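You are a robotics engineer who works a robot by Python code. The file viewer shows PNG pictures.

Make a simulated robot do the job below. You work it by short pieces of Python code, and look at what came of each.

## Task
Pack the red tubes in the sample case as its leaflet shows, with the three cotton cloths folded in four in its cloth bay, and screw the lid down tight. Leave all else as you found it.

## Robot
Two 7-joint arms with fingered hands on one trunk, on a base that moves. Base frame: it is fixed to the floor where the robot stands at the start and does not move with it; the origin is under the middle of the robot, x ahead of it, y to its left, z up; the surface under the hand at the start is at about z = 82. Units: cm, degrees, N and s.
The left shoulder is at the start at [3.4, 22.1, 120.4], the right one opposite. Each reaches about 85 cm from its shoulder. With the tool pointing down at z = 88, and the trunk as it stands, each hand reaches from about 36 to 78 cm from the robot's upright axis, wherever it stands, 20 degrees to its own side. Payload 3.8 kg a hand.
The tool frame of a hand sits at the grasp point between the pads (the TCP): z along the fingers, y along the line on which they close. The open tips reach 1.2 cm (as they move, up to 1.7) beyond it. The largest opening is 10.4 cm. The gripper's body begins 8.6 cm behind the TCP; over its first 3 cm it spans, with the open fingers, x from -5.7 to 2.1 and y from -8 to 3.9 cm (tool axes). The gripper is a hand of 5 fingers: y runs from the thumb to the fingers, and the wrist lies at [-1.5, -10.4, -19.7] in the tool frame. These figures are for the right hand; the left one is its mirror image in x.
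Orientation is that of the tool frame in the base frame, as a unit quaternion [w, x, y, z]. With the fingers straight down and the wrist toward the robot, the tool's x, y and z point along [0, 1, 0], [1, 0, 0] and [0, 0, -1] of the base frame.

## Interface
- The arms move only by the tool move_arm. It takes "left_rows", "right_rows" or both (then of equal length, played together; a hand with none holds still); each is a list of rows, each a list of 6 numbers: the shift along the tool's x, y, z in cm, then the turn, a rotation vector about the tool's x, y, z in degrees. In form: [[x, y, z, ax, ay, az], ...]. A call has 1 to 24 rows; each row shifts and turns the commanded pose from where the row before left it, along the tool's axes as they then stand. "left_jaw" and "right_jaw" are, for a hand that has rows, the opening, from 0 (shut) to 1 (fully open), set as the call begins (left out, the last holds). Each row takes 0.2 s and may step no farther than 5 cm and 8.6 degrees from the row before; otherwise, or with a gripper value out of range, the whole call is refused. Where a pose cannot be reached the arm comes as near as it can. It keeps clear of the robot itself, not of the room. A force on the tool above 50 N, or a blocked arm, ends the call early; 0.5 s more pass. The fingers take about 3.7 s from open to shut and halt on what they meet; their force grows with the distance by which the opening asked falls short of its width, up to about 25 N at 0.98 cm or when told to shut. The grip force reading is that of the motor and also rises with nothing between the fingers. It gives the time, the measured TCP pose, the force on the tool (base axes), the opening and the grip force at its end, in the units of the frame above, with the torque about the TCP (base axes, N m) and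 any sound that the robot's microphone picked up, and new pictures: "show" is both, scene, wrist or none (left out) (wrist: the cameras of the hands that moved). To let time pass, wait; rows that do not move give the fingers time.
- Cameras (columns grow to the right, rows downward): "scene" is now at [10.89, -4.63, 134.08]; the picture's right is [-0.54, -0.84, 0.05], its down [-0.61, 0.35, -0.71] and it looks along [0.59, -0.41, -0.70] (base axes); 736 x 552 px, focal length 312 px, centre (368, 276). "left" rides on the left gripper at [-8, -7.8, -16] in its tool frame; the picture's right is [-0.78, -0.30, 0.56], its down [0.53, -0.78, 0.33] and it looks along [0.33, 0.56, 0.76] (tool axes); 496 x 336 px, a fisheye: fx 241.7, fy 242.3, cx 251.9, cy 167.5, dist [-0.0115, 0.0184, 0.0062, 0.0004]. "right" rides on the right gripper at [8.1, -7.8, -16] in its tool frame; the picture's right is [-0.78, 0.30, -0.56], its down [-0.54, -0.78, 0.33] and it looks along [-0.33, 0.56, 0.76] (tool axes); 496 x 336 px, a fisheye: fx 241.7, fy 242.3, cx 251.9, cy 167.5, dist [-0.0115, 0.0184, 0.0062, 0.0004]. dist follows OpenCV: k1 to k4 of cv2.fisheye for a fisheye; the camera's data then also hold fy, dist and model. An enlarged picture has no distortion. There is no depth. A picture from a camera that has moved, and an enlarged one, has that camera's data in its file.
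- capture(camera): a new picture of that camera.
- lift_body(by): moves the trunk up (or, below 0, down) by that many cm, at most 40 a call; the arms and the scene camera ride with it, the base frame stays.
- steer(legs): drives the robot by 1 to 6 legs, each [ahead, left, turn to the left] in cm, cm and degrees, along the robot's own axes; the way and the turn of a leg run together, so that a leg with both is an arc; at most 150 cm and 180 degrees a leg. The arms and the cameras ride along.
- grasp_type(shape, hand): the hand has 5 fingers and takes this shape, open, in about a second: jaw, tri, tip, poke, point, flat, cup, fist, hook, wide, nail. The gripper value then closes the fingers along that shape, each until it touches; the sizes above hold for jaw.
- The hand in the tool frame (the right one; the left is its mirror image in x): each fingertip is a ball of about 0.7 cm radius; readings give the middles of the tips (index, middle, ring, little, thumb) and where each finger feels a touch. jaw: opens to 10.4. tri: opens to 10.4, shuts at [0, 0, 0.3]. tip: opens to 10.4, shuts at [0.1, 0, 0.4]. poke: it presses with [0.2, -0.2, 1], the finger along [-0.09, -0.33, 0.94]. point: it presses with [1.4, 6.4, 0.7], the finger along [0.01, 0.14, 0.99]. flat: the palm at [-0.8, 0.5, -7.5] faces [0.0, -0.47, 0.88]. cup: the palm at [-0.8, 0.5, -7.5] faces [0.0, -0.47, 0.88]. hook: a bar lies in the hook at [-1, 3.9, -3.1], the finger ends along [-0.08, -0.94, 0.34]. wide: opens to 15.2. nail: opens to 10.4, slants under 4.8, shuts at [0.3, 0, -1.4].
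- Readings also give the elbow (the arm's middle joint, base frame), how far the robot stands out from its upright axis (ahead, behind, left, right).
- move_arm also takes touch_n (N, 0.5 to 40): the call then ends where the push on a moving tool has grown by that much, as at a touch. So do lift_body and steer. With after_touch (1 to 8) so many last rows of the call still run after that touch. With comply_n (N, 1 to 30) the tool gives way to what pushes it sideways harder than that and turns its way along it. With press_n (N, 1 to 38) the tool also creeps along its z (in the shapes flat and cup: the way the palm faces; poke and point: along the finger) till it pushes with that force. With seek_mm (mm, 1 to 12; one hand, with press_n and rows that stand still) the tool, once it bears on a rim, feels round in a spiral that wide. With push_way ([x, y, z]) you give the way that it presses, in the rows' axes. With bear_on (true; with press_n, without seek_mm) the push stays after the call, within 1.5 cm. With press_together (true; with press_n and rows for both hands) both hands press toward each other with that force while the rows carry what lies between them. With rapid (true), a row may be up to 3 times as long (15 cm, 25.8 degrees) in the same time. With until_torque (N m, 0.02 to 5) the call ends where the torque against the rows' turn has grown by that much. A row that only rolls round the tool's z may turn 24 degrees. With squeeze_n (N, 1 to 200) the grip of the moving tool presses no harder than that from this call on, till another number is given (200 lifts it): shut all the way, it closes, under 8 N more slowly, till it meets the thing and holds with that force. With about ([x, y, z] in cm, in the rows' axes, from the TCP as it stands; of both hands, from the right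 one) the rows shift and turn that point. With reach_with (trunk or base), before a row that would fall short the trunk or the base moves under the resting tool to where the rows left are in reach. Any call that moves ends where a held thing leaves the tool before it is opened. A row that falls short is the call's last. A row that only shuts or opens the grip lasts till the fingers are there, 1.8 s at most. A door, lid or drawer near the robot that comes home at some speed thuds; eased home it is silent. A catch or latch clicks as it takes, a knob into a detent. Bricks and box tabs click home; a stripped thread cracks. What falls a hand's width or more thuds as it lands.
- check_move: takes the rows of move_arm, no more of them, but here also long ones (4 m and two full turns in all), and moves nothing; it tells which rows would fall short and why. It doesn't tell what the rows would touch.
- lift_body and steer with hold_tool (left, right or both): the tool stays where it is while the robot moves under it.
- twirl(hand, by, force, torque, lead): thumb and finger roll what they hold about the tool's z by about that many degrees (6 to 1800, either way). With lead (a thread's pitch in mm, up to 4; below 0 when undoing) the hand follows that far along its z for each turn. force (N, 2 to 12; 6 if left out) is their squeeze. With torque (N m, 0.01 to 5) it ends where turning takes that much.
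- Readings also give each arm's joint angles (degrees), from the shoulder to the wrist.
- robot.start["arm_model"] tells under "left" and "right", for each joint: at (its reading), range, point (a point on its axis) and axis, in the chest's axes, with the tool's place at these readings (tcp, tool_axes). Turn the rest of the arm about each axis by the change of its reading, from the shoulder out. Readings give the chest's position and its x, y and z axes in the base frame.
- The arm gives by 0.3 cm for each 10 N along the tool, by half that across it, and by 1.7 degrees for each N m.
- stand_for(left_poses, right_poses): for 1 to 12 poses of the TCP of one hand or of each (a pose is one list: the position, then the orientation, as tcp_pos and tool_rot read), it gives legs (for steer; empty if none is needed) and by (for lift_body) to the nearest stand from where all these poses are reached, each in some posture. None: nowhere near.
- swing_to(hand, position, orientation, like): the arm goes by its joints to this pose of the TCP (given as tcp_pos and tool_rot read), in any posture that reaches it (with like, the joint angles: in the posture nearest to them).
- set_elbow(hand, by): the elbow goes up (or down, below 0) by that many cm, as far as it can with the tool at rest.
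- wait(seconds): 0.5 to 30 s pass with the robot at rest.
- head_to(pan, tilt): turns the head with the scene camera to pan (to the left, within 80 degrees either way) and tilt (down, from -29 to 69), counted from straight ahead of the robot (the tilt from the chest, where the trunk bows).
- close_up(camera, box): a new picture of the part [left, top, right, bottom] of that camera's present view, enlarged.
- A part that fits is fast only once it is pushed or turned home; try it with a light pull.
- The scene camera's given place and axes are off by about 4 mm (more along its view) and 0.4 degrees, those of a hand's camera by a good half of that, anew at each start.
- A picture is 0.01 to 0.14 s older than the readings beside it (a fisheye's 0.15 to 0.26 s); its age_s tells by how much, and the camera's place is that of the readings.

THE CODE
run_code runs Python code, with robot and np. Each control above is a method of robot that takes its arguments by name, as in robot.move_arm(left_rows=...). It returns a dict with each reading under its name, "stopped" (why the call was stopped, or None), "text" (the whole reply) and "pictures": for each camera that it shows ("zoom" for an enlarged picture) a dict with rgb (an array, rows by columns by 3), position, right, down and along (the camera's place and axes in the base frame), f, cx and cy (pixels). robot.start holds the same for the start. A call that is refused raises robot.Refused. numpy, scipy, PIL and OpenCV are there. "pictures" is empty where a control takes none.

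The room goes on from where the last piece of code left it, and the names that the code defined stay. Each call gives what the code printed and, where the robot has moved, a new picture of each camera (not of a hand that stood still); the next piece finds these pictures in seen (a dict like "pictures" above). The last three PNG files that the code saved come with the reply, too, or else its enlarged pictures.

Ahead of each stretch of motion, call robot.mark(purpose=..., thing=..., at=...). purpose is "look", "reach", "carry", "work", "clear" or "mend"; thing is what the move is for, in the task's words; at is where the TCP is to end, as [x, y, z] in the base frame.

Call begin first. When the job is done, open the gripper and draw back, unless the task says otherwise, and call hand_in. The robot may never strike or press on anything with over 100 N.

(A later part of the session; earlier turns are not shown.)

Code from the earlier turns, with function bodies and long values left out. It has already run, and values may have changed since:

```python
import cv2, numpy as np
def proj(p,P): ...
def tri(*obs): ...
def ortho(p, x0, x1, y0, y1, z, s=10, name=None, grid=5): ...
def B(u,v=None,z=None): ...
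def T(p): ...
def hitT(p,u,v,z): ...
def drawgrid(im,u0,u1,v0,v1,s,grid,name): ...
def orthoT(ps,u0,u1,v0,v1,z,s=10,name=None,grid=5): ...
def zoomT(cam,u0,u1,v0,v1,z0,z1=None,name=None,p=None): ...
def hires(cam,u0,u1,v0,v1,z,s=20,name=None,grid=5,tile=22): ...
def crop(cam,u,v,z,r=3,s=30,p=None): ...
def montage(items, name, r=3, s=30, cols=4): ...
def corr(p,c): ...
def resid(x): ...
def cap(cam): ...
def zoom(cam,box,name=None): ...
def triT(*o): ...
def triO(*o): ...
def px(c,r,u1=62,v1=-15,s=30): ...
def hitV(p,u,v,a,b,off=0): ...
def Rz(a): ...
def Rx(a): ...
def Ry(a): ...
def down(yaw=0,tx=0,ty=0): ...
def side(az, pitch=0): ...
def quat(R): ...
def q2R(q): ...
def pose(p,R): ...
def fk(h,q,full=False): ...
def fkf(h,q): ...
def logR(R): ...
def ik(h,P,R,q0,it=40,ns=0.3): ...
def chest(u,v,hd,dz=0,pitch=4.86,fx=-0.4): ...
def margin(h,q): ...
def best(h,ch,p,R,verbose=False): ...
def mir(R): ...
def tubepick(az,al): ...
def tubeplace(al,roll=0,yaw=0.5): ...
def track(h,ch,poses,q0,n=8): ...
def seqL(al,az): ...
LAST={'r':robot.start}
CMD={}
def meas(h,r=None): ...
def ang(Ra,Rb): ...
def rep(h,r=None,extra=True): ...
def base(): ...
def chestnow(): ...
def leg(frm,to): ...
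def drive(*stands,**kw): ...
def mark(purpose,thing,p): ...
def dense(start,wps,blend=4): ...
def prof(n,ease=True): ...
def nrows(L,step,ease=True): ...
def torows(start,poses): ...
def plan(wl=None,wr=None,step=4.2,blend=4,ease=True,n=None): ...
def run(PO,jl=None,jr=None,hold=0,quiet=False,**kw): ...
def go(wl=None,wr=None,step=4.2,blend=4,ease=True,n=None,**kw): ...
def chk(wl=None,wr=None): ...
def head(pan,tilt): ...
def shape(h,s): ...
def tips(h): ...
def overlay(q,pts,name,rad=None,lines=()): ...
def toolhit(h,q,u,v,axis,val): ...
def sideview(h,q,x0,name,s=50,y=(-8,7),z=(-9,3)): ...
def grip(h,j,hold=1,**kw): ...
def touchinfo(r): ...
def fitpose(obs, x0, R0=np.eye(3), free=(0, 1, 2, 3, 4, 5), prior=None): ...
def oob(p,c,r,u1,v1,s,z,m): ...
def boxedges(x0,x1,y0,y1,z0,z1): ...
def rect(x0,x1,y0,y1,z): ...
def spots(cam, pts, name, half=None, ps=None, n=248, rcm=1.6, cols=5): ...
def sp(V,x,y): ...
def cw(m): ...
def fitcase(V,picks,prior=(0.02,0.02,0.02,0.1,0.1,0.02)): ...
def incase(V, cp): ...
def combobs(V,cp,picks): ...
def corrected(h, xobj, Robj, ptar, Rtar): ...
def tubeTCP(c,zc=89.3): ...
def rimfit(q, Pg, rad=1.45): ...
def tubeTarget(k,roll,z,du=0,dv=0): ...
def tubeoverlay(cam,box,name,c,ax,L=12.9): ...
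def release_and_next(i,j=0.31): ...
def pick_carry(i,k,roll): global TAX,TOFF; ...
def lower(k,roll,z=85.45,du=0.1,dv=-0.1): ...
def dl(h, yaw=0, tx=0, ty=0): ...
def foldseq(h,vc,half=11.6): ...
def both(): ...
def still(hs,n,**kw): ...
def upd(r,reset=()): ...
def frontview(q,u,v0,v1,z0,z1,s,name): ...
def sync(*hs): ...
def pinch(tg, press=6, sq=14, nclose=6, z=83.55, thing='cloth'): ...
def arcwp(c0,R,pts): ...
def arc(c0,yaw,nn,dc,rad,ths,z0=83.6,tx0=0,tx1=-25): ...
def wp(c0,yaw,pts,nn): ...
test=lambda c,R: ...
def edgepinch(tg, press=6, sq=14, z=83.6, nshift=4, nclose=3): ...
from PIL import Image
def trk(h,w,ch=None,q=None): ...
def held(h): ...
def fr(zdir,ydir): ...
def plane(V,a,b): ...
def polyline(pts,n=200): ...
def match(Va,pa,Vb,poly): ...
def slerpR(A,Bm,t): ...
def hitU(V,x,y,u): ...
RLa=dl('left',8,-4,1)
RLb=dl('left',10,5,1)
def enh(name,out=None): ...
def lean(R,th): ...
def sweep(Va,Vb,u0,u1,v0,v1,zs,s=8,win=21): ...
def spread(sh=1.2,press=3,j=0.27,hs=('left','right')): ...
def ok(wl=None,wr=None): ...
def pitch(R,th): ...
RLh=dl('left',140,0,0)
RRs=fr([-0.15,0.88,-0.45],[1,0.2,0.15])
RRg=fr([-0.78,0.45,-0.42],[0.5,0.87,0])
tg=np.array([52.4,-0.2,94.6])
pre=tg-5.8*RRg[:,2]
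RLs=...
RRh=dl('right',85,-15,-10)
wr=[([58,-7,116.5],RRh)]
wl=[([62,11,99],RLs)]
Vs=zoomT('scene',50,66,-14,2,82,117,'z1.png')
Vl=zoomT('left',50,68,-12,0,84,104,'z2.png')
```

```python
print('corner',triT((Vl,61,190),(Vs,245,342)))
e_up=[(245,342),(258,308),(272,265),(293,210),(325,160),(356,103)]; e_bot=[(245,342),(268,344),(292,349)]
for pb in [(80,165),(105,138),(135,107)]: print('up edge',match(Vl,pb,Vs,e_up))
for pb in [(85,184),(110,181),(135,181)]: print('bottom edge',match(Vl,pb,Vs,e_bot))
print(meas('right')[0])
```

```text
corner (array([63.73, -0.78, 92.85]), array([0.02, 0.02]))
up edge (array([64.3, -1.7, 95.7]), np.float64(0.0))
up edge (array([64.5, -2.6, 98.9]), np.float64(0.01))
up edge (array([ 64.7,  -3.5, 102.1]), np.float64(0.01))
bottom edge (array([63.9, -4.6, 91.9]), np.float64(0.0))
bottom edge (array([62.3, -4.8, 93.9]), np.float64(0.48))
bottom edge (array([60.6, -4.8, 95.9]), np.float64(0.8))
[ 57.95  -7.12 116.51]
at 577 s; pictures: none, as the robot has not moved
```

```python
RLg=fr([0,-0.85,-0.52],[1,0,0.0]); tg=np.array([64.2,-3.2,94.5]); pre=tg-5.5*RLg[:,2]
wl=[(pre,RLg),(tg,RLg)]
trk('left',wl)
mark('mend','cream cotton cloth',tg)
if ok(wl): go(wl=wl,step=2.0,blend=2,hold=2)
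Vl=zoom('left',[200,130,330,290],'z2.png'); Vs=zoomT('scene',60,68,-8,4,90,101,'z1.png')
```

```text
left [64.2  1.5 97.4] margin 40.6 err 0.0 elbow z 110.0 [ 63.  50. -74. 101.  66. -20.  73.]
left [64.2 -3.2 94.5] margin 43.1 err 0.0 elbow z 105.4 [ 54.  40. -66.  97.  54. -24.  76.]
left t 579.3 p [64.31 -3.38 94.57] dcmd [ 0.11 -0.18  0.07] 0.31 F [ 1.06 -0.22  0.5 ] gap 3.35 gf 0.1 stop None
   q [ 64.  42. -78.  97.  49. -19.  89.] elb [ 33.  39. 109.]
at 580 s; pictures: scene, left, z2.png, z1.png
```

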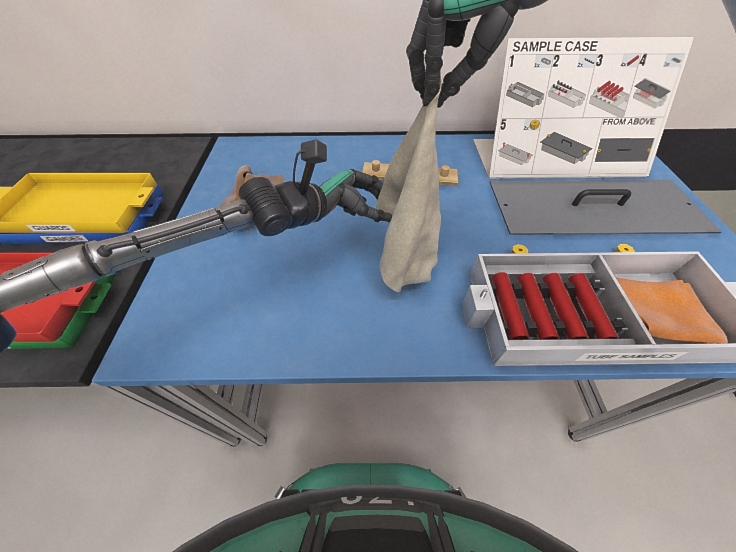

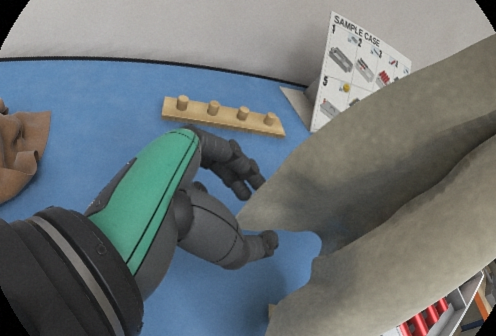

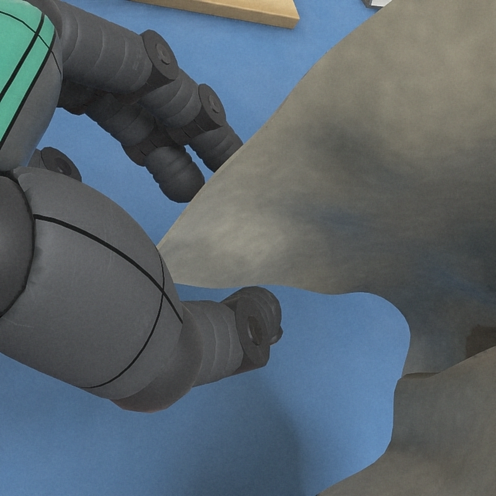

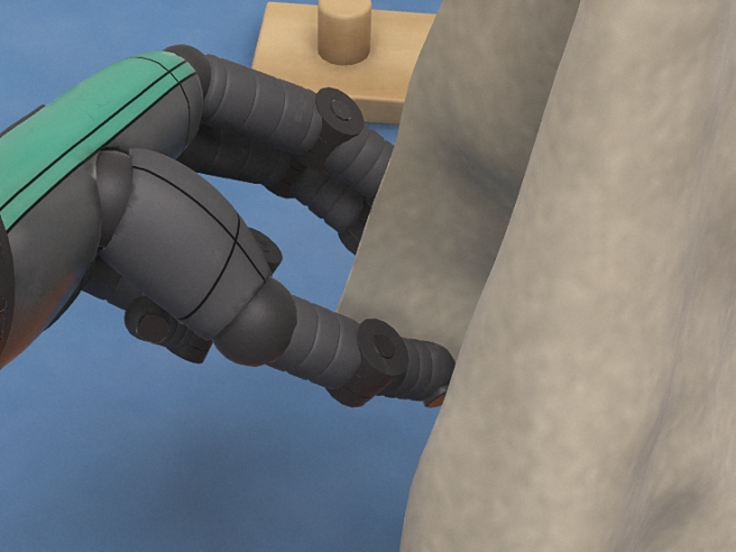

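```python
run({'left':[(tg,RLg)]*6},jl=0,squeeze_n=10); print(held('left'))
RR2=dl('right',110,-8,0); RL2=dl('left',6,-10,1)
pr0=CMD['right'][0].copy(); pl0=CMD['left'][0].copy(); pr1=np.array([67,-9.5,112]); d1=np.array([0,22.6,0]); d0=pl0-pr0; wl=[];wr=[]
for t in (0.25,0.5,0.75,1):
    p_=pr0+(pr1-pr0)*t; d=(1-t)*d0/np.linalg.norm(d0)+t*d1/np.linalg.norm(d1); d/=np.linalg.norm(d)
    wr.append((p_,slerpR(RRh,RR2,t))); wl.append((p_+d*(22.6 if t==1 else 21.8),slerpR(RLg,RL2,t)))
trk('right',wr+[([50,-9.5,94],RR2),([62,-9.5,85],pitch(dl('right',105,0,0),15))]); trk('left',wl)
mark('mend','cream cotton cloth',wl[-1][0])
if LAST['r']['left_finger_force']>7 and ok(wl,wr):
    go(wl=wl,wr=wr,step=3,hold=4); print(held('left'),held('right'))
    Vs=zoomT('scene',62,72,-15,19,82,114,'z1.png')
```

```text
left t 582.9 p [64.31 -3.36 94.58] dcmd [ 0.11 -0.16  0.08] 0.31 F [ 0.93 -0.17  0.6 ] gap 0.0 gf 9.6 stop None
   q [ 64.  42. -78.  97.  48. -19.  89.] elb [ 33.  39. 109.]
1.09
right [ 60.2  -7.6 115.4] margin 33.1 err 0.0 elbow z 113.7 [ 79.  37. -47.  88. 105. -82. -45.]
right [ 62.5  -8.2 114.2] margin 27.3 err 0.0 elbow z 115.7 [ 85.  32. -52.  74. 110. -88. -56.]
right [ 64.8  -8.9 113.1] margin 19.9 err 0.0 elbow z 117.6 [ 90.  25. -58.  56. 113. -95. -68.]
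right [ 67.   -9.5 112. ] margin 9.5 err 0.0 elbow z 119.9 [  97.   11.  -62.   27.  112. -106.  -84.]
right [50.  -9.5 94. ] margin 14.4 err 0.0 elbow z 109.8 [ 62.  48. -62. 100. 110. -77. -68.]
right [62.  -9.5 85. ] margin 21.9 err 0.0 elbow z 108.6 [ 73.  10. -67.  27. 104. -93. -88.]
left [65.5  2.2 96.6] margin 42.9 err 0.0 elbow z 108.9 [ 66.  47. -73. 101.  56. -33.  74.]
left [ 66.3   8.4 100.7] margin 39.5 err 0.0 elbow z 110.8 [ 71.  52. -68. 104.  59. -48.  63.]
left [ 66.5  11.9 106.9] margin 37.8 err 0.0 elbow z 113.3 [ 80.  51. -66. 106.  59. -64.  56.]
left [ 67.   13.1 112. ] margin 37.9 err 0.0 elbow z 116.5 [ 91.  47. -70. 104.  56. -76.  51.]
left t 586.5 p [ 66.96  12.8  112.1 ] dcmd [-0.04 -0.3   0.1 ] 0.25 F [ 0.63 -4.81 -0.4 ] gap 0.0 gf 10.2 stop None
   q [102.  48. -84. 104.  61. -70.  55.] elb [ 34.  42. 124.]
right t 586.5 p [ 66.96  -9.5  112.11] dcmd [-0.04 -0.    0.11] 0.48 F [-0.63  4.27  1.2 ] gap 0.0 gf 12.1 stop None
   q [  94.   10.  -49.   29.  100. -108.  -83.] elb [ 41. -26. 122.]
1.06 1.29
at 587 s; pictures: scene, right, left, z1.png
```

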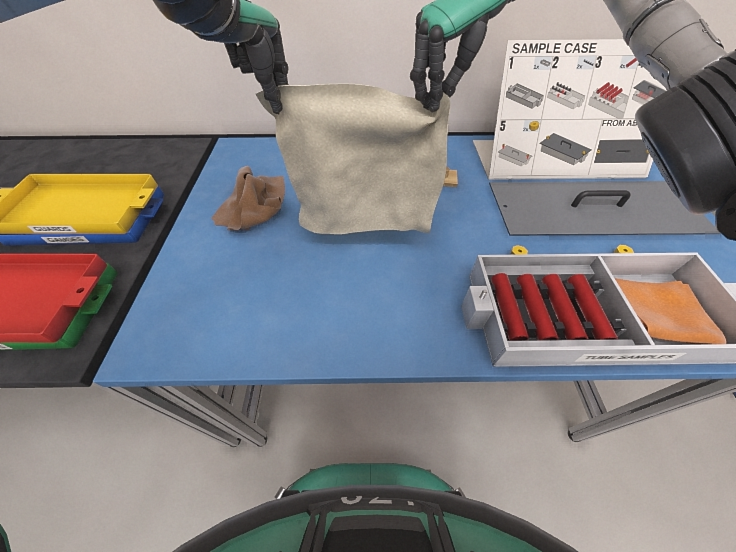

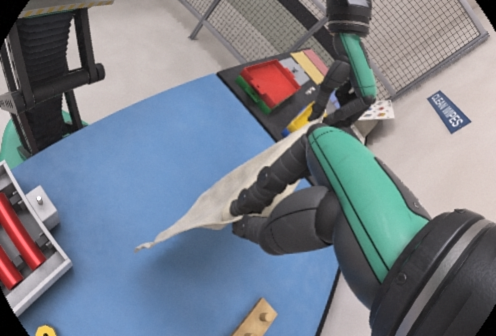

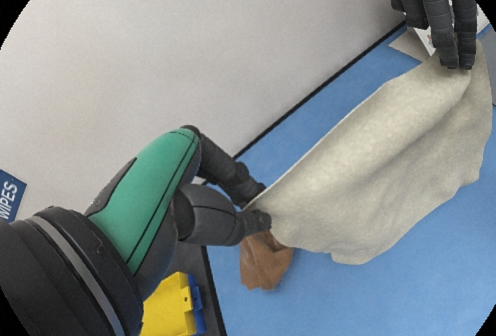

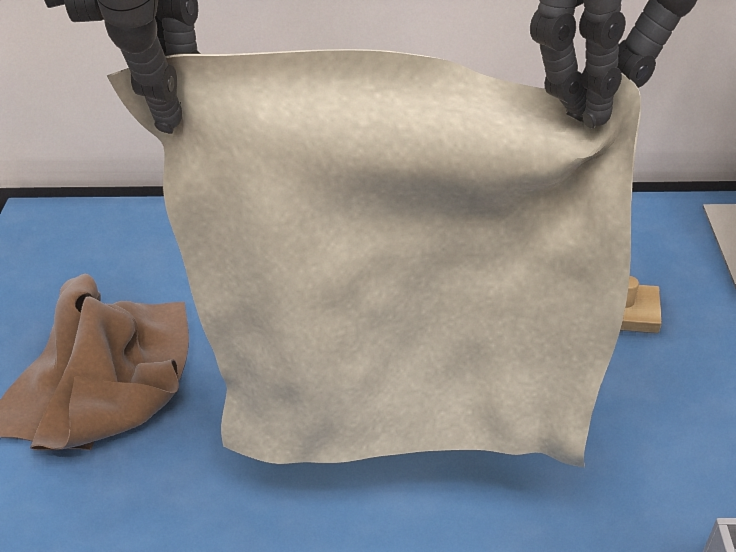

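```python
Vl=zoomT('left',63,71,-14,17,85,92,'z2.png'); Vr=zoomT('right',63,71,-14,17,85,92,'z3.png')
for n,q in dict(BL=(222,446),BM=(400,455),BR=(585,467)).items(): print(n,[hitU(Vs,*q,u).round(1) for u in (65,67,69)])
RRa=dl('right',97,-5,0)
vl,vr=12.5,-9.0
pts=[(65.8,107.3,RL2,RRa),(59.3,104.4,RLa,RRa),(49,93.6,RLb,RRa)]
wl=[([u,vl,z-0.4],a) for u,z,a,b in pts]; wr=[([u,vr,z],b) for u,z,a,b in pts]
trk('left',wl); trk('right',wr); print(ok(wl,wr))
```

```text
BL [array([65. , 13.9, 88.8]), array([67. , 14.5, 86.8]), array([69. , 15.2, 84.9])]
BM [array([65. ,  1. , 87.8]), array([67. ,  1. , 85.8]), array([69. ,  1.1, 83.8])]
BR [array([ 65. , -12.8,  86.5]), array([ 67. , -13.4,  84.4]), array([ 69. , -14. ,  82.4])]
left [ 65.8  12.5 106.9] margin 35.0 err 0.0 elbow z 120.1 [ 93.  50. -81. 109.  53. -69.  58.]
left [ 59.3  12.5 104. ] margin 24.2 err 0.0 elbow z 118.9 [ 89.  55. -79. 120.  56. -74.  60.]
left [49.  12.5 93.2] margin 10.4 err 0.0 elbow z 115.2 [ 75.  62. -83. 134.  47. -74.  67.]
right [ 65.8  -9.  107.3] margin 9.7 err 0.0 elbow z 117.5 [ 86.  25. -60.  58. 107. -90. -64.]
right [ 59.3  -9.  104.4] margin 26.0 err 0.0 elbow z 114.5 [ 78.  38. -60.  83. 108. -83. -55.]
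right [49.  -9.  93.6] margin 34.1 err 0.0 elbow z 109.9 [ 59.  52. -61. 109. 102. -68. -52.]
True
at 591 s; pictures: scene, z2.png, z3.png
```

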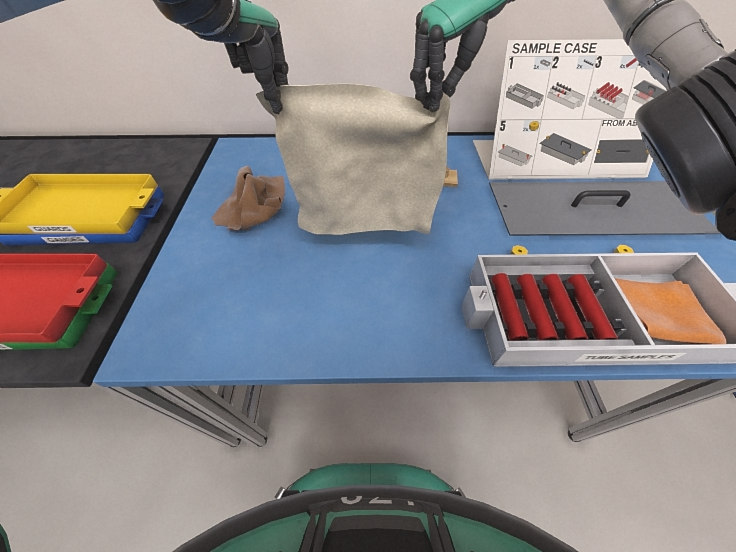

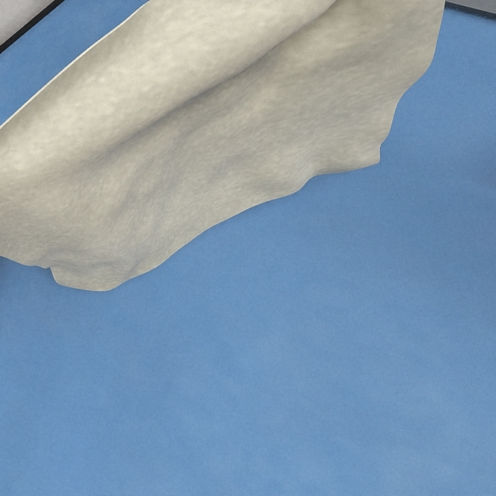

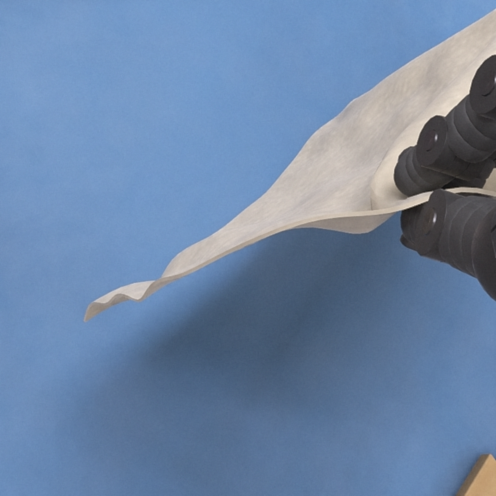

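```python
a=triT((Vs,585,467),(Vr,85,321)); b=triT((Vs,222,446),(Vl,57,284)); print(a,b)
dz=float(np.clip((b[0][2]-a[0][2])*0.7,0,1.5)); zt=82.1+112.1-a[0][2]-0.3; print(dz,zt)
pts=[(65.8,zt,RL2,RRa),(59.3,zt-3.2,RLa,RRa),(49.2,zt-13.8,RLb,RRa)]
wl=[([u,vl,z-dz],a) for u,z,a,b in pts]; wr=[([u,vr,z],b) for u,z,a,b in pts]
mark('work','cream cotton cloth',wr[-1][0])
if ok(wl,wr): go(wl=wl,wr=wr,step=1.8,hold=1)
hires('scene',46,72,-16,20,82.2,16,'top_now.png')
Vl=zoomT('left',54,70,-15,16,82,83,'z2.png'); Vr=zoomT('right',54,70,-15,16,82,83,'z3.png')
```

```text
(array([ 63.52, -12.33,  88.08]), array([0.1, 0.1])) (array([67.35, 14.7 , 86.49]), array([0.04, 0.04]))
0.0 105.82219917499081
left t 595.1 p [49.21 12.3  92.06] dcmd [ 0.01 -0.2   0.04] 0.38 F [ 0.91 -2.01  0.1 ] gap 0.0 gf 10.0 stop None
   q [ 87.  61. -97. 133.  47. -69.  72.] elb [ 29.  46. 118.]
right t 595.1 p [49.13 -9.15 92.  ] dcmd [-0.07 -0.15 -0.02] 0.38 F [-0.48  1.21  0.8 ] gap 0.0 gf 12.0 stop None
   q [ 48.  48. -50. 108.  95. -73. -52.] elb [ 28. -43. 106.]
at 597 s; pictures: scene, right, left, top_now.png, z2.png, z3.png
```

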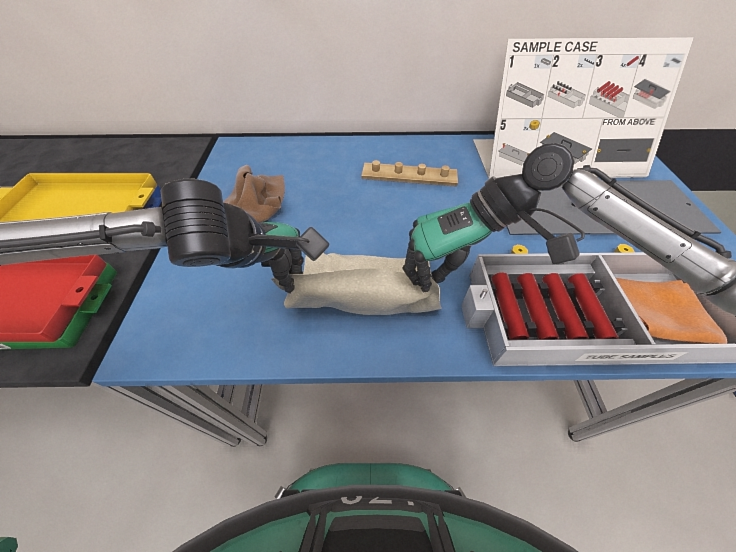

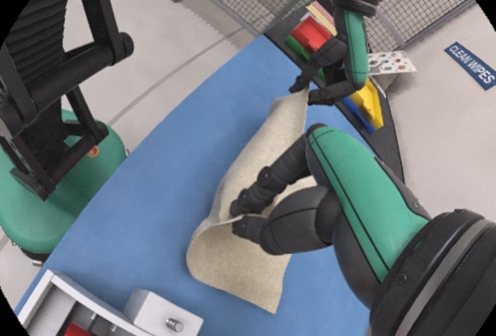

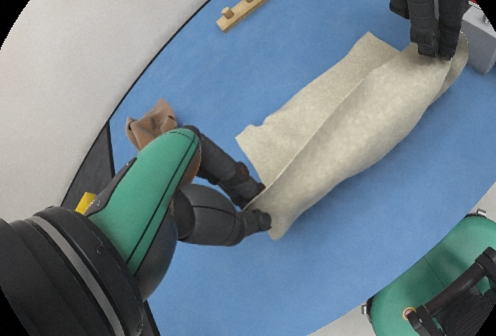

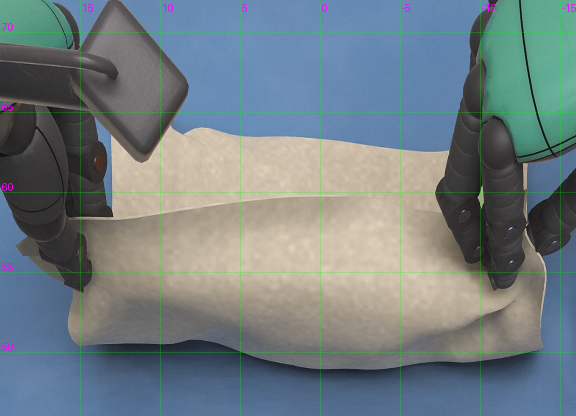

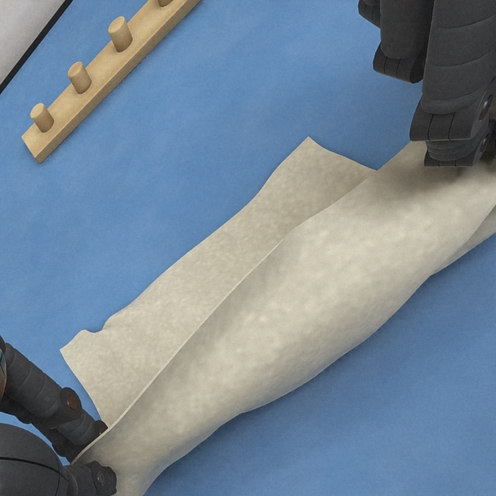

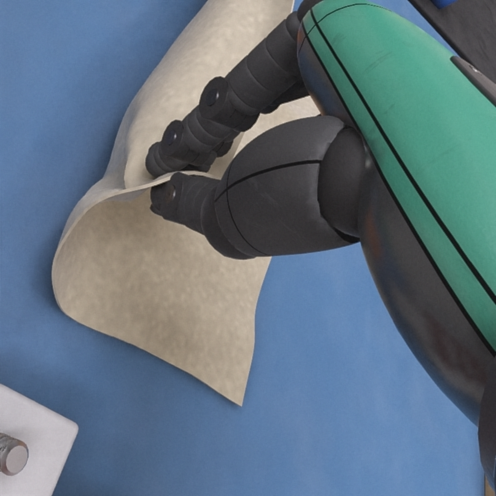

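```python
BL=hitT(Vl,60,350,82.15); BR=hitT(Vr,242,406,82.15); print(BL.round(1),BR.round(1),hitT(Vl,308,137,82.15).round(1),np.linalg.norm(BL-BR))
t_=(BL-BR)/np.linalg.norm(BL-BR); n_=np.array([t_[1],-t_[0],0]); mid=(BL+BR)/2
el=mid+t_*11.0-n_*4.9; er=mid-t_*10.2-n_*5.2; print(el.round(1),er.round(1))
RLc=dl('left',12,15,1); RLd=dl('left',12,28,1); RRc=pitch(dl('right',92,0,0),8); RRd=pitch(dl('right',90,0,0),15)
pl,pr=CMD['left'][0].copy(),CMD['right'][0].copy()
def arc(p,e,zf): 
    return [np.r_[p[:2]+(e[:2]-p[:2])*k,zf+(p[2]-zf)*m] for k,m in ((0.45,0.85),(0.85,0.4),(1,0))]
wl=list(zip(arc(pl,el,84.4),(RLc,RLd,RLd))); wr=list(zip(arc(pr,er,84.4),(RRc,RRd,RRd)))
trk('left',wl); trk('right',wr)
mark('work','cream cotton cloth',wr[-1][0])
if ok(wl,wr): go(wl=wl,wr=wr,step=1.5,hold=2)
hires('scene',46,70,-16,18,82.2,20,'top_now.png')
Vl=zoom('left',[200,0,496,300],'z2.png'); Vr=zoom('right',[100,80,330,320],'z3.png')
```

```text
[65.3 13.  82.2] [ 63.4 -12.8  82.2] [ 63.1 -13.2  82.2] 25.860813302048204
[60.2 11.5 82.2] [58.4 -9.7 82.2]
left [54.2 12.  90.9] margin 13.5 err 0.0 elbow z 114.9 [ 79.  51. -85. 114.  61. -73.  54.]
left [58.6 11.6 87.4] margin 33.1 err 0.0 elbow z 113.2 [ 78.  37. -84.  88.  71. -78.  40.]
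left [60.2 11.5 84.4] margin 37.8 err 0.0 elbow z 111.7 [ 75.  33. -84.  81.  70. -75.  37.]
right [53.3 -9.3 90.9] margin 37.3 err 0.0 elbow z 106.4 [ 59.  41. -58.  93.  97. -78. -49.]
right [57.  -9.6 87.4] margin 34.3 err 0.0 elbow z 107.6 [ 63.  32. -62.  72. 101. -81. -55.]
right [58.4 -9.7 84.4] margin 34.5 err 0.0 elbow z 106.9 [ 62.  28. -63.  64. 100. -80. -60.]
left t 600.1 p [60.26 11.31 84.43] dcmd [ 0.03 -0.15  0.03] 0.31 F [ 0.98 -1.65  0.5 ] gap 0.0 gf 10.0 stop None
   q [ 84.  33. -97.  81.  78. -68.  40.] elb [ 38.  35. 115.]
right t 600.1 p [58.35 -9.78 84.43] dcmd [-0.03 -0.12  0.03] 0.51 F [-0.02  0.32  0.6 ] gap 0.0 gf 11.7 stop None
   q [ 58.  27. -56.  65.  94. -83. -60.] elb [ 35. -34. 106.]
at 601 s; pictures: scene, right, left, top_now.png, z2.png, z3.png
```

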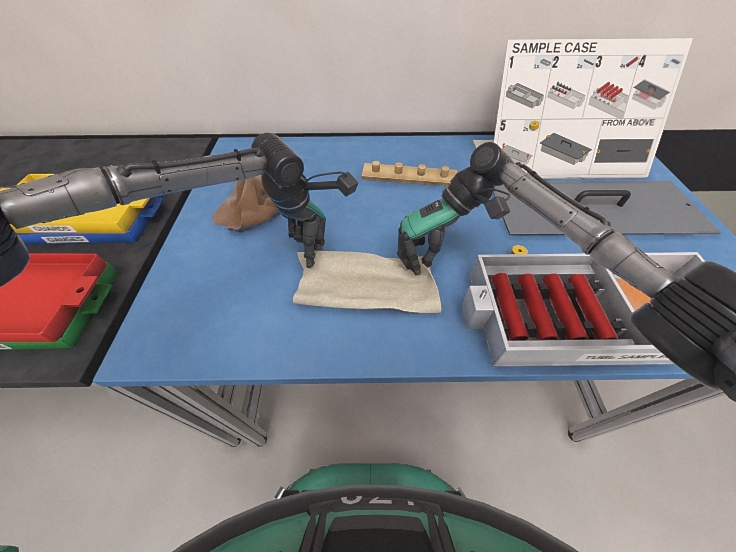

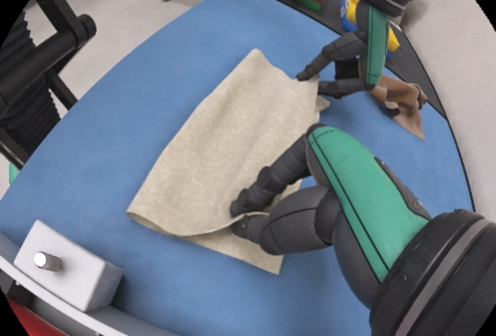

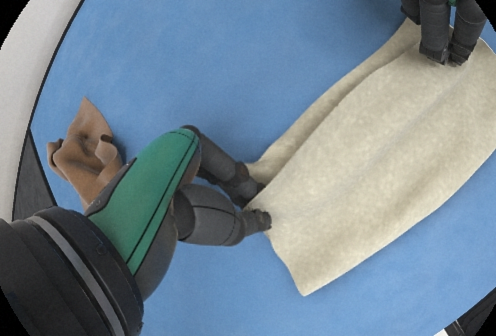

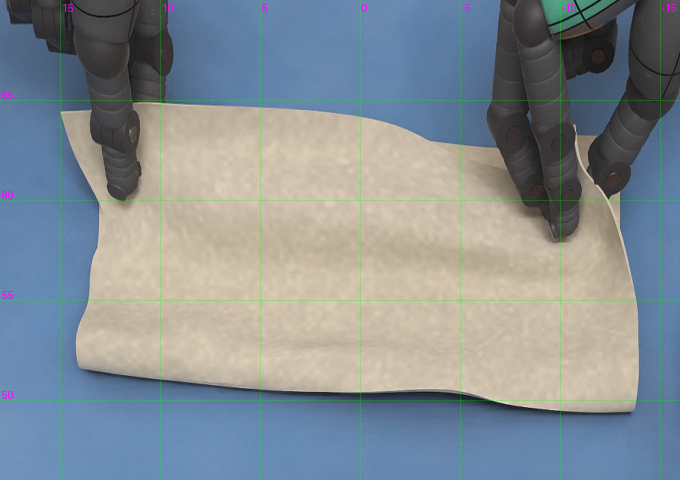

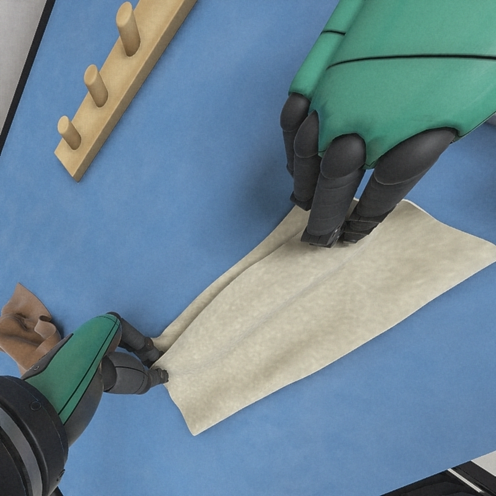

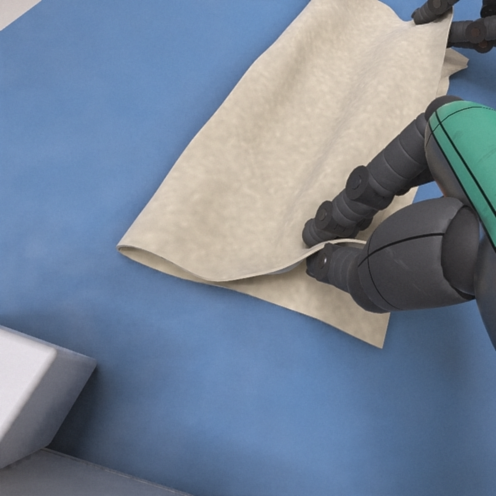

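```python
Vs=zoomT('scene',58,68,-9,10,82,86,'z1.png'); Vl=zoomT('left',58,67,-7,7,82,86,'z2.png'); Vr=zoomT('right',58,67,-5,12,82,86,'z3.png')
```

```text
at 601 s; pictures: z1.png, z2.png, z3.png
```

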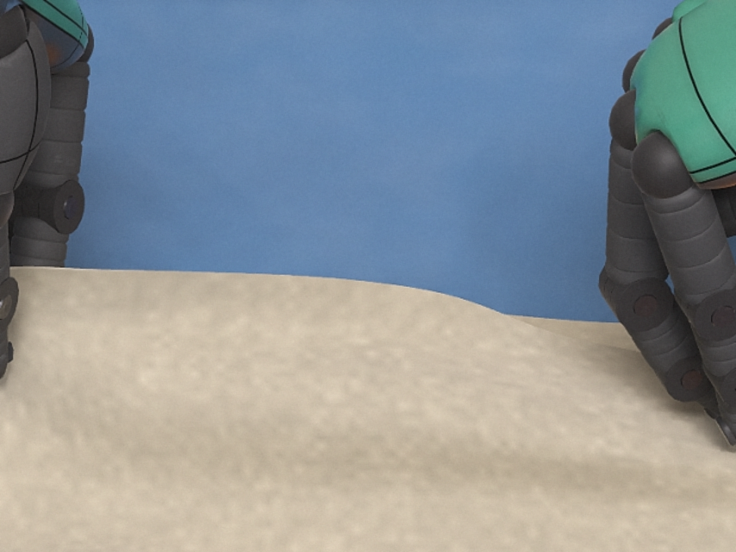

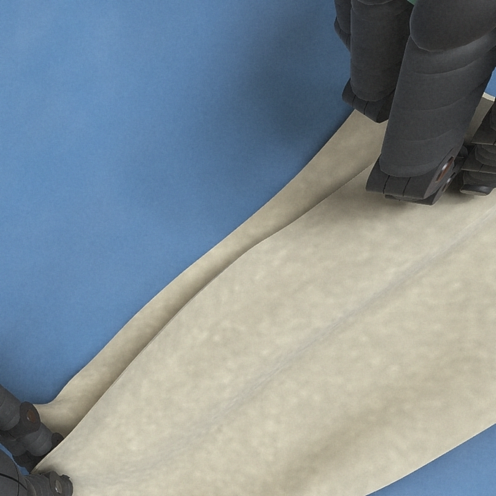

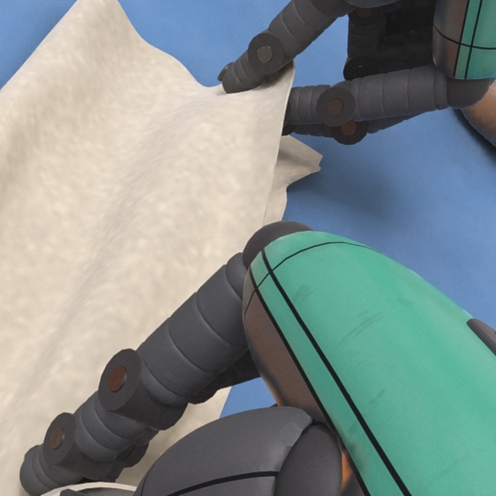

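```python
e_top=[(10,267),(100,268),(250,274),(350,280),(430,291),(480,305),(540,326),(600,345)]
for pb in [(70,436),(120,372),(180,308),(240,257),(300,216),(350,180)]: print('top',match(Vl,pb,Vs,e_top))
print('bottom',[hitT(Vl,*q,82.2)[:2].round(1) for q in [(80,372),(130,320),(200,260),(260,212),(310,163)]])
print('valley',[hitT(Vl,*q,82.8)[:2].round(1) for q in [(200,420),(300,345),(400,272)]])
```

```text
top (array([60.9,  8.3, 86.7]), np.float64(0.01))
top (array([61.5,  4.6, 85.8]), np.float64(0.0))
top (array([61.7,  0.8, 85.2]), np.float64(0.01))
top (array([61.5, -2.6, 84.4]), np.float64(0.0))
top (array([61. , -5.6, 83.3]), np.float64(0.0))
top (array([60.3, -6.4, 84.6]), np.float64(0.58))
bottom [array([63.6,  6.5]), array([63.6,  2.5]), array([63.1, -2. ]), array([62.7, -5.3]), array([62.6, -8. ])]
valley [array([57.1,  3.7]), array([56.7, -1.9]), array([56.4, -6.4])]
at 601 s; pictures: none, as the robot has not moved
```

```python
pl,pr=CMD['left'][0].copy(),CMD['right'][0].copy()
pl2=pl+[-0.35,-0.3,-0.2]; pr2=pr+[-0.1,0.1,-0.2]
go(wl=[(pl2,RLd)],wr=[(pr2,RRd)],step=0.5,quiet=True)
mark('clear','cream cotton cloth',[53,-14,92])
still(['left','right'],3,jl=0.27,jr=0.27,quiet=True)
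wl=[(pl2+[2.5,2,0.8],RLd),(pl2+[4,4,4.5],RLd),([63,12,92],dl('left',65,0,0))]
wr=[(pr2+[1.0,-2,1.0],RRd),(pr2+[1.0,-3,4.5],dl('right',90,0,0)),([53,-12,93],dl('right',90,0,0))]
if ok(wl,wr): go(wl=wl,wr=wr,step=2.0,blend=2,hold=2)
hires('scene',46,70,-16,18,82.2,20,'top_now.png'); Vl=zoomT('left',56,67,-12,15,82,83,'z2.png'); enh('z2.png','z3.png')
```

```text
left t 609.2 p [63.06 11.86 92.04] dcmd [ 0.06 -0.14  0.04] 0.42 F [ 0.71 -0.15  0.6 ] gap 2.98 gf 0.0 stop None
   q [ 80.  48. -84.  88.  98. -52. -30.] elb [ 33.  41. 115.]
right t 609.2 p [ 52.96 -12.12  93.01] dcmd [-0.04 -0.12  0.01] 0.31 F [-0.06 -0.13  0.4 ] gap 2.88 gf 0.2 stop None
   q [ 53.  48. -50. 104.  92. -75. -48.] elb [ 29. -43. 108.]
at 609 s; pictures: scene, right, left, top_now.png, z2.png, z3.png
```

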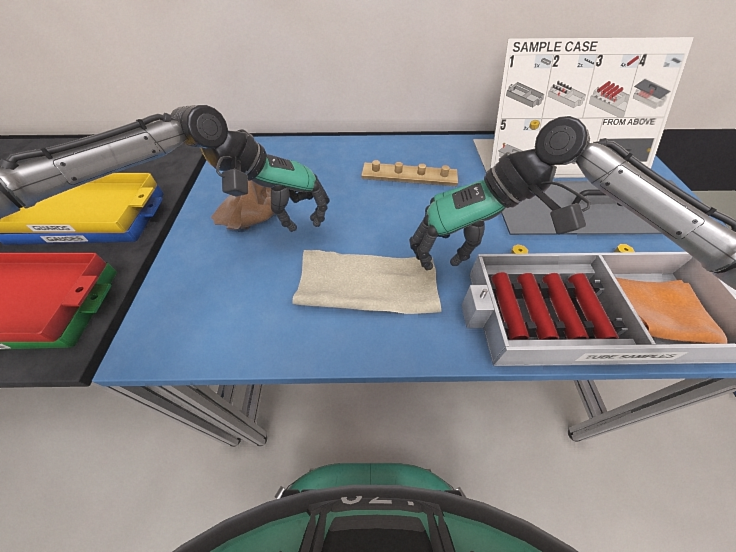

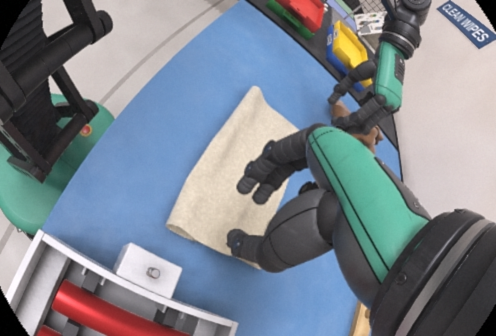

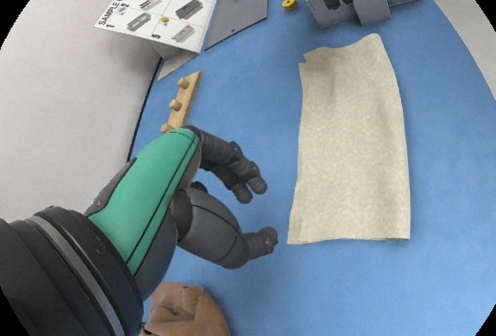

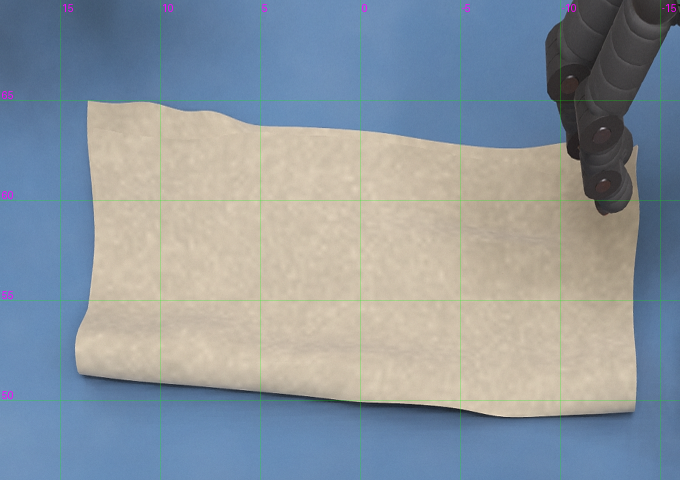

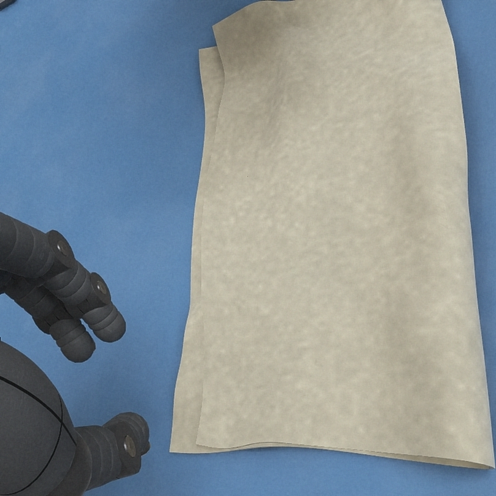

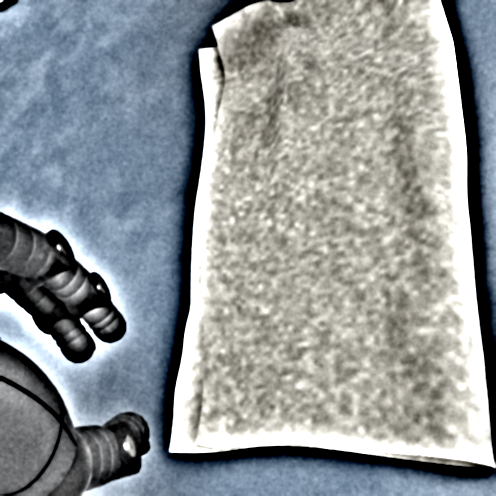

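```python
RLf=dl('left',94,0,1); RRf=dl('right',87,0,1)
pl=np.array([61.9,0.3,84.8]); pr=np.array([51.6,0.5,85.4])
wl=[(pl+[0,2,3],RLf),(pl,RLf)]; wr=[(pr+[0,-2,3],RRf),(pr,RRf)]
trk('left',wl)
mark('reach','cream cotton cloth',[61.9,0.3,83.3])
if ok(wl+[(pl-[0,0,1.5],RLf)],wr+[(pr-[0,0,2.1],RRf)]):
    go(wl=wl,wr=wr,step=2.5,quiet=True)
    r=pinch({'left':(pl[0],pl[1],RLf),'right':(pr[0],pr[1],RRf)},press=10,sq=11,z=83.7)
    print(held('left'),held('right'))
    Vl=zoom('left',[200,130,380,310],'z2.png'); Vr=zoom('right',[170,100,400,330],'z3.png'); Vs=zoomT('scene',47,67,-15,16,82,85,'z1.png')
```

```text
left [61.9  2.3 87.8] margin 45.9 err 0.0 elbow z 109.4 [ 70.  25. -70.  68.  98. -69. -60.]
left [61.9  0.3 84.8] margin 42.8 err 0.0 elbow z 107.1 [ 65.  20. -66.  64.  92. -69. -62.]
left t 613.7 p [61.91  0.11 83.24] dcmd [0. 0. 0.] 0.0 F [ 0.63  0.58 11.5 ] gap 2.8 gf 0.0 stop None
   q [ 72.  21. -82.  61. 106. -60. -65.] elb [ 38.  29. 110.]
right t 613.7 p [51.56  0.39 83.09] dcmd [0. 0. 0.] 0.0 F [ 0.02 -1.39 10.4 ] gap 2.95 gf 0.1 stop None
   q [ 50.  31. -63.  96.  75. -63. -38.] elb [ 32. -35. 103.]
left t 616.8 p [61.89  0.11 83.07] dcmd [0. 0. 0.] 0.0 F [0.89 1.54 9.4 ] gap 0.0 gf 11.2 stop None
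   q [ 72.  21. -82.  61. 106. -60. -65.] elb [ 38.  29. 110.]
right t 616.8 p [51.54  0.42 82.96] dcmd [0. 0. 0.] 0.0 F [ 0.24 -2.49 10.  ] gap 0.0 gf 10.8 stop None
   q [ 50.  31. -63.  96.  75. -63. -38.] elb [ 31. -35. 102.]
left [[-0.92, -0.09, 0.34], [0.97, -0.13, 0.15]] [0.0, -0.69, 0.16]
right [[0.81, -0.04, 0.35], [-0.97, -0.3, 0.18]] [0.05, -0.76, 0.15]
0.58 0.59
at 617 s; pictures: scene, right, left, z2.png, z3.png, z1.png
```

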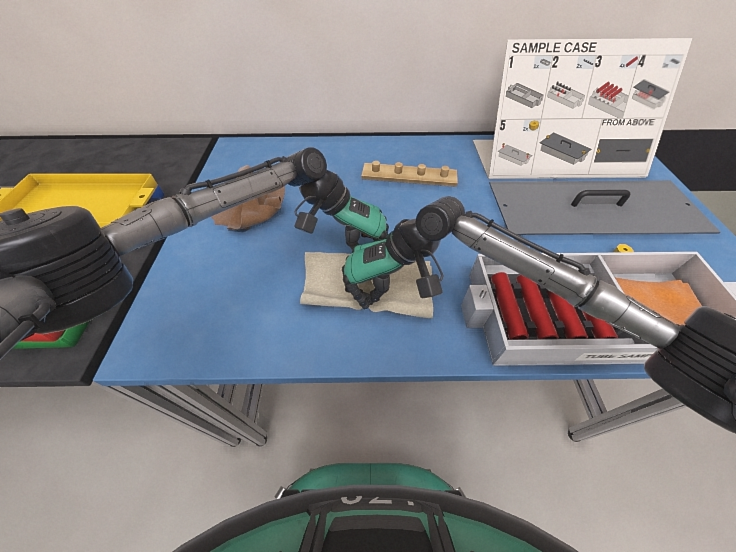

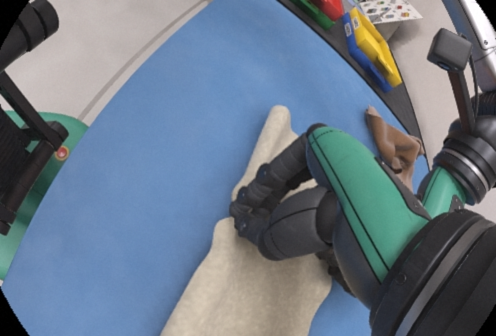

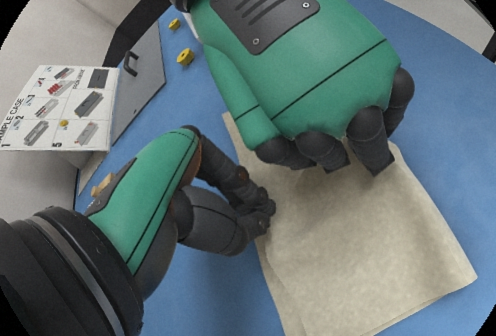

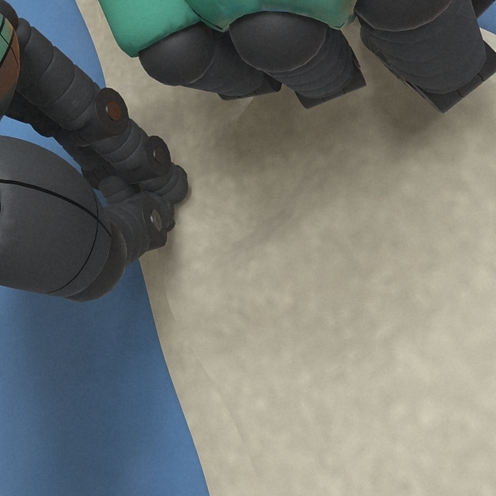

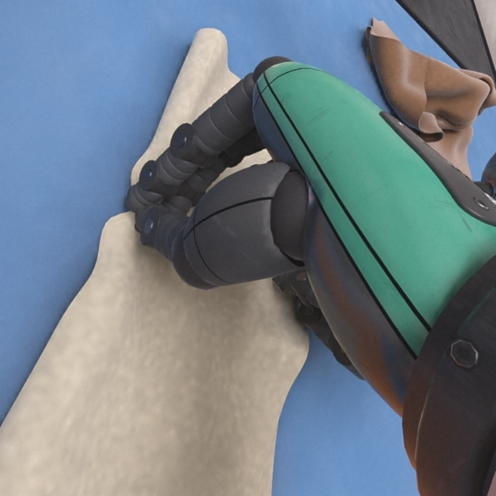

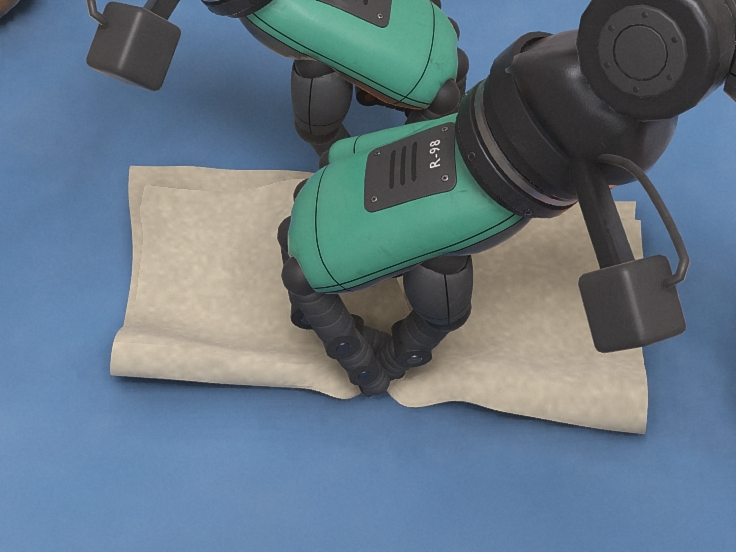

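```python
sync('left','right'); pl,pr=CMD['left'][0].copy(),CMD['right'][0].copy()
mark('mend','cream cotton cloth',[62.6,0.3,85])
run({'left':[(pl+[0,0,z],RLf) for z in (0.5,0.9,1.3,1.7,2,2)],'right':[(pr+[0,0,z],RRf) for z in (0.5,1.0,1.6,2.2,2.8,2.8)]},jl=0.3,jr=0.3,hold=2)
Vl=zoomT('left',58,66,-6,7,82,84,'z2.png'); enh('z2.png','z3.png'); Vs=zoomT('scene',47,67,-15,16,82,85,'z1.png')
```

```text
left t 618.6 p [61.91  0.18 84.49] dcmd [ 0.01  0.07 -0.58] 0.1 F [ 1.1  -0.32  0.1 ] gap 3.25 gf 0.1 stop None
   q [ 73.  22. -82.  64. 106. -61. -63.] elb [ 38.  30. 110.]
right t 618.6 p [51.64  0.39 85.27] dcmd [ 0.1  -0.03 -0.49] 0.34 F [-0.24 -0.2   0.4 ] gap 3.1 gf 0.1 stop None
   q [ 52.  31. -62.  97.  76. -66. -35.] elb [ 32. -35. 103.]
at 619 s; pictures: scene, right, left, z2.png, z3.png, z1.png
```

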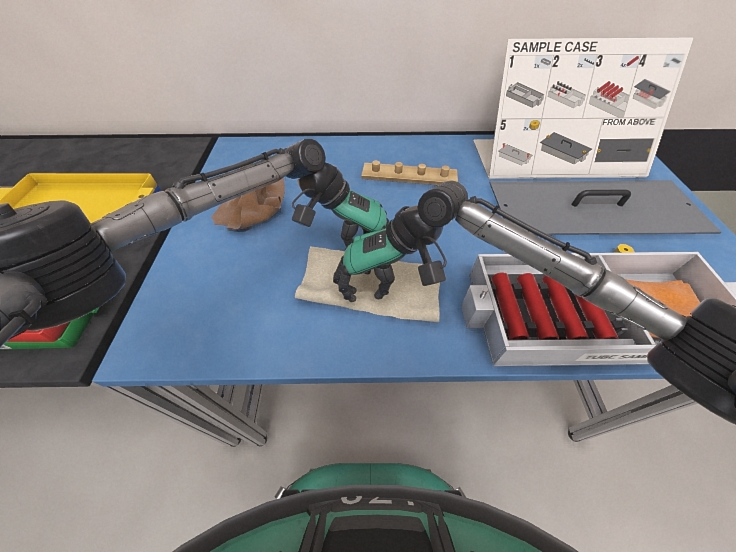

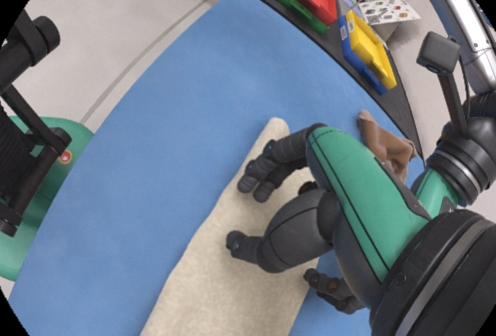

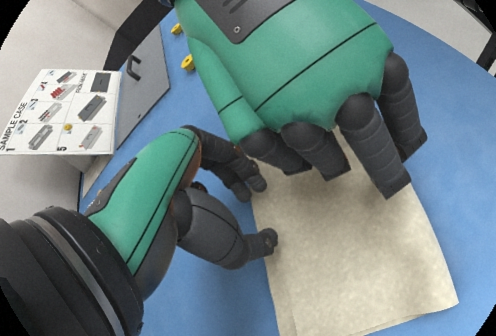

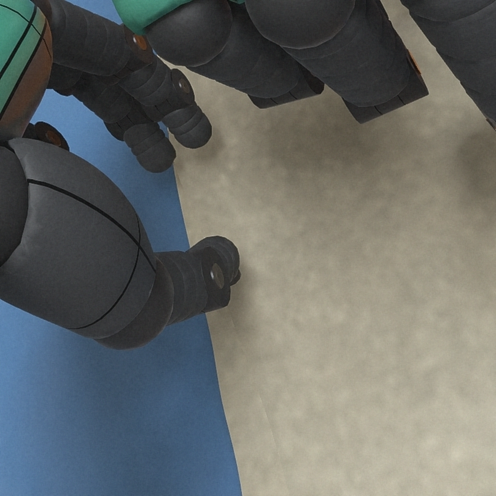

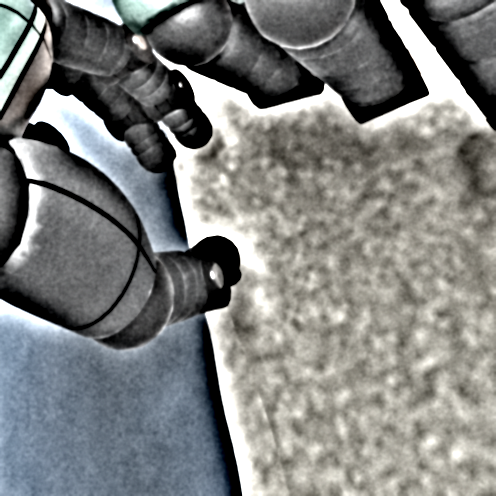

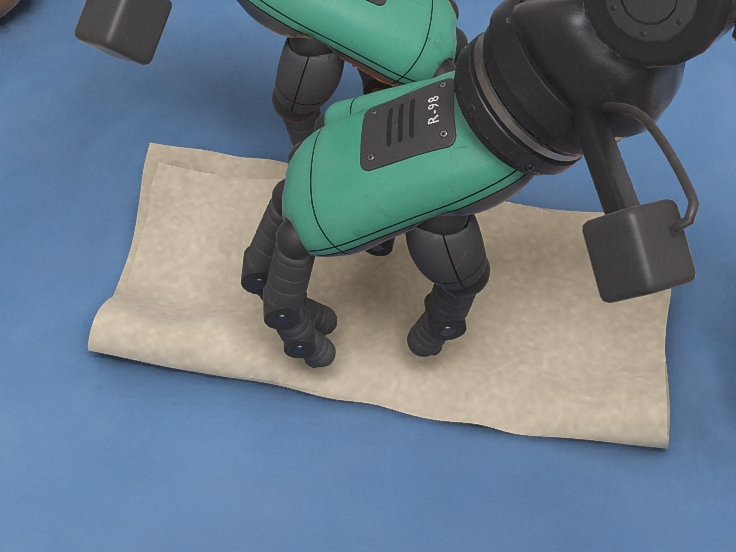

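```python
import inspect
V=cap('scene'); Image.fromarray(V['rgb']).resize((1472,1104)).save('s.png')
hires('scene',42,72,-20,20,82.3,25,'a.png',grid=2)
hires('left',42,72,-20,20,82.3,25,'b.png',grid=2)
rep('left');rep('right')
```

```text
left t 618.6 p [61.91  0.18 84.49] dcmd [ 0.01  0.07 -0.58] 0.1 F [ 1.1  -0.32  0.1 ] gap 3.25 gf 0.1 stop None
   q [ 73.  22. -82.  64. 106. -61. -63.] elb [ 38.  30. 110.]
right t 618.6 p [51.64  0.39 85.27] dcmd [ 0.1  -0.03 -0.49] 0.34 F [-0.24 -0.2   0.4 ] gap 3.1 gf 0.1 stop None
   q [ 52.  31. -62.  97.  76. -66. -35.] elb [ 32. -35. 103.]
at 619 s; pictures: s.png, a.png, b.png
```

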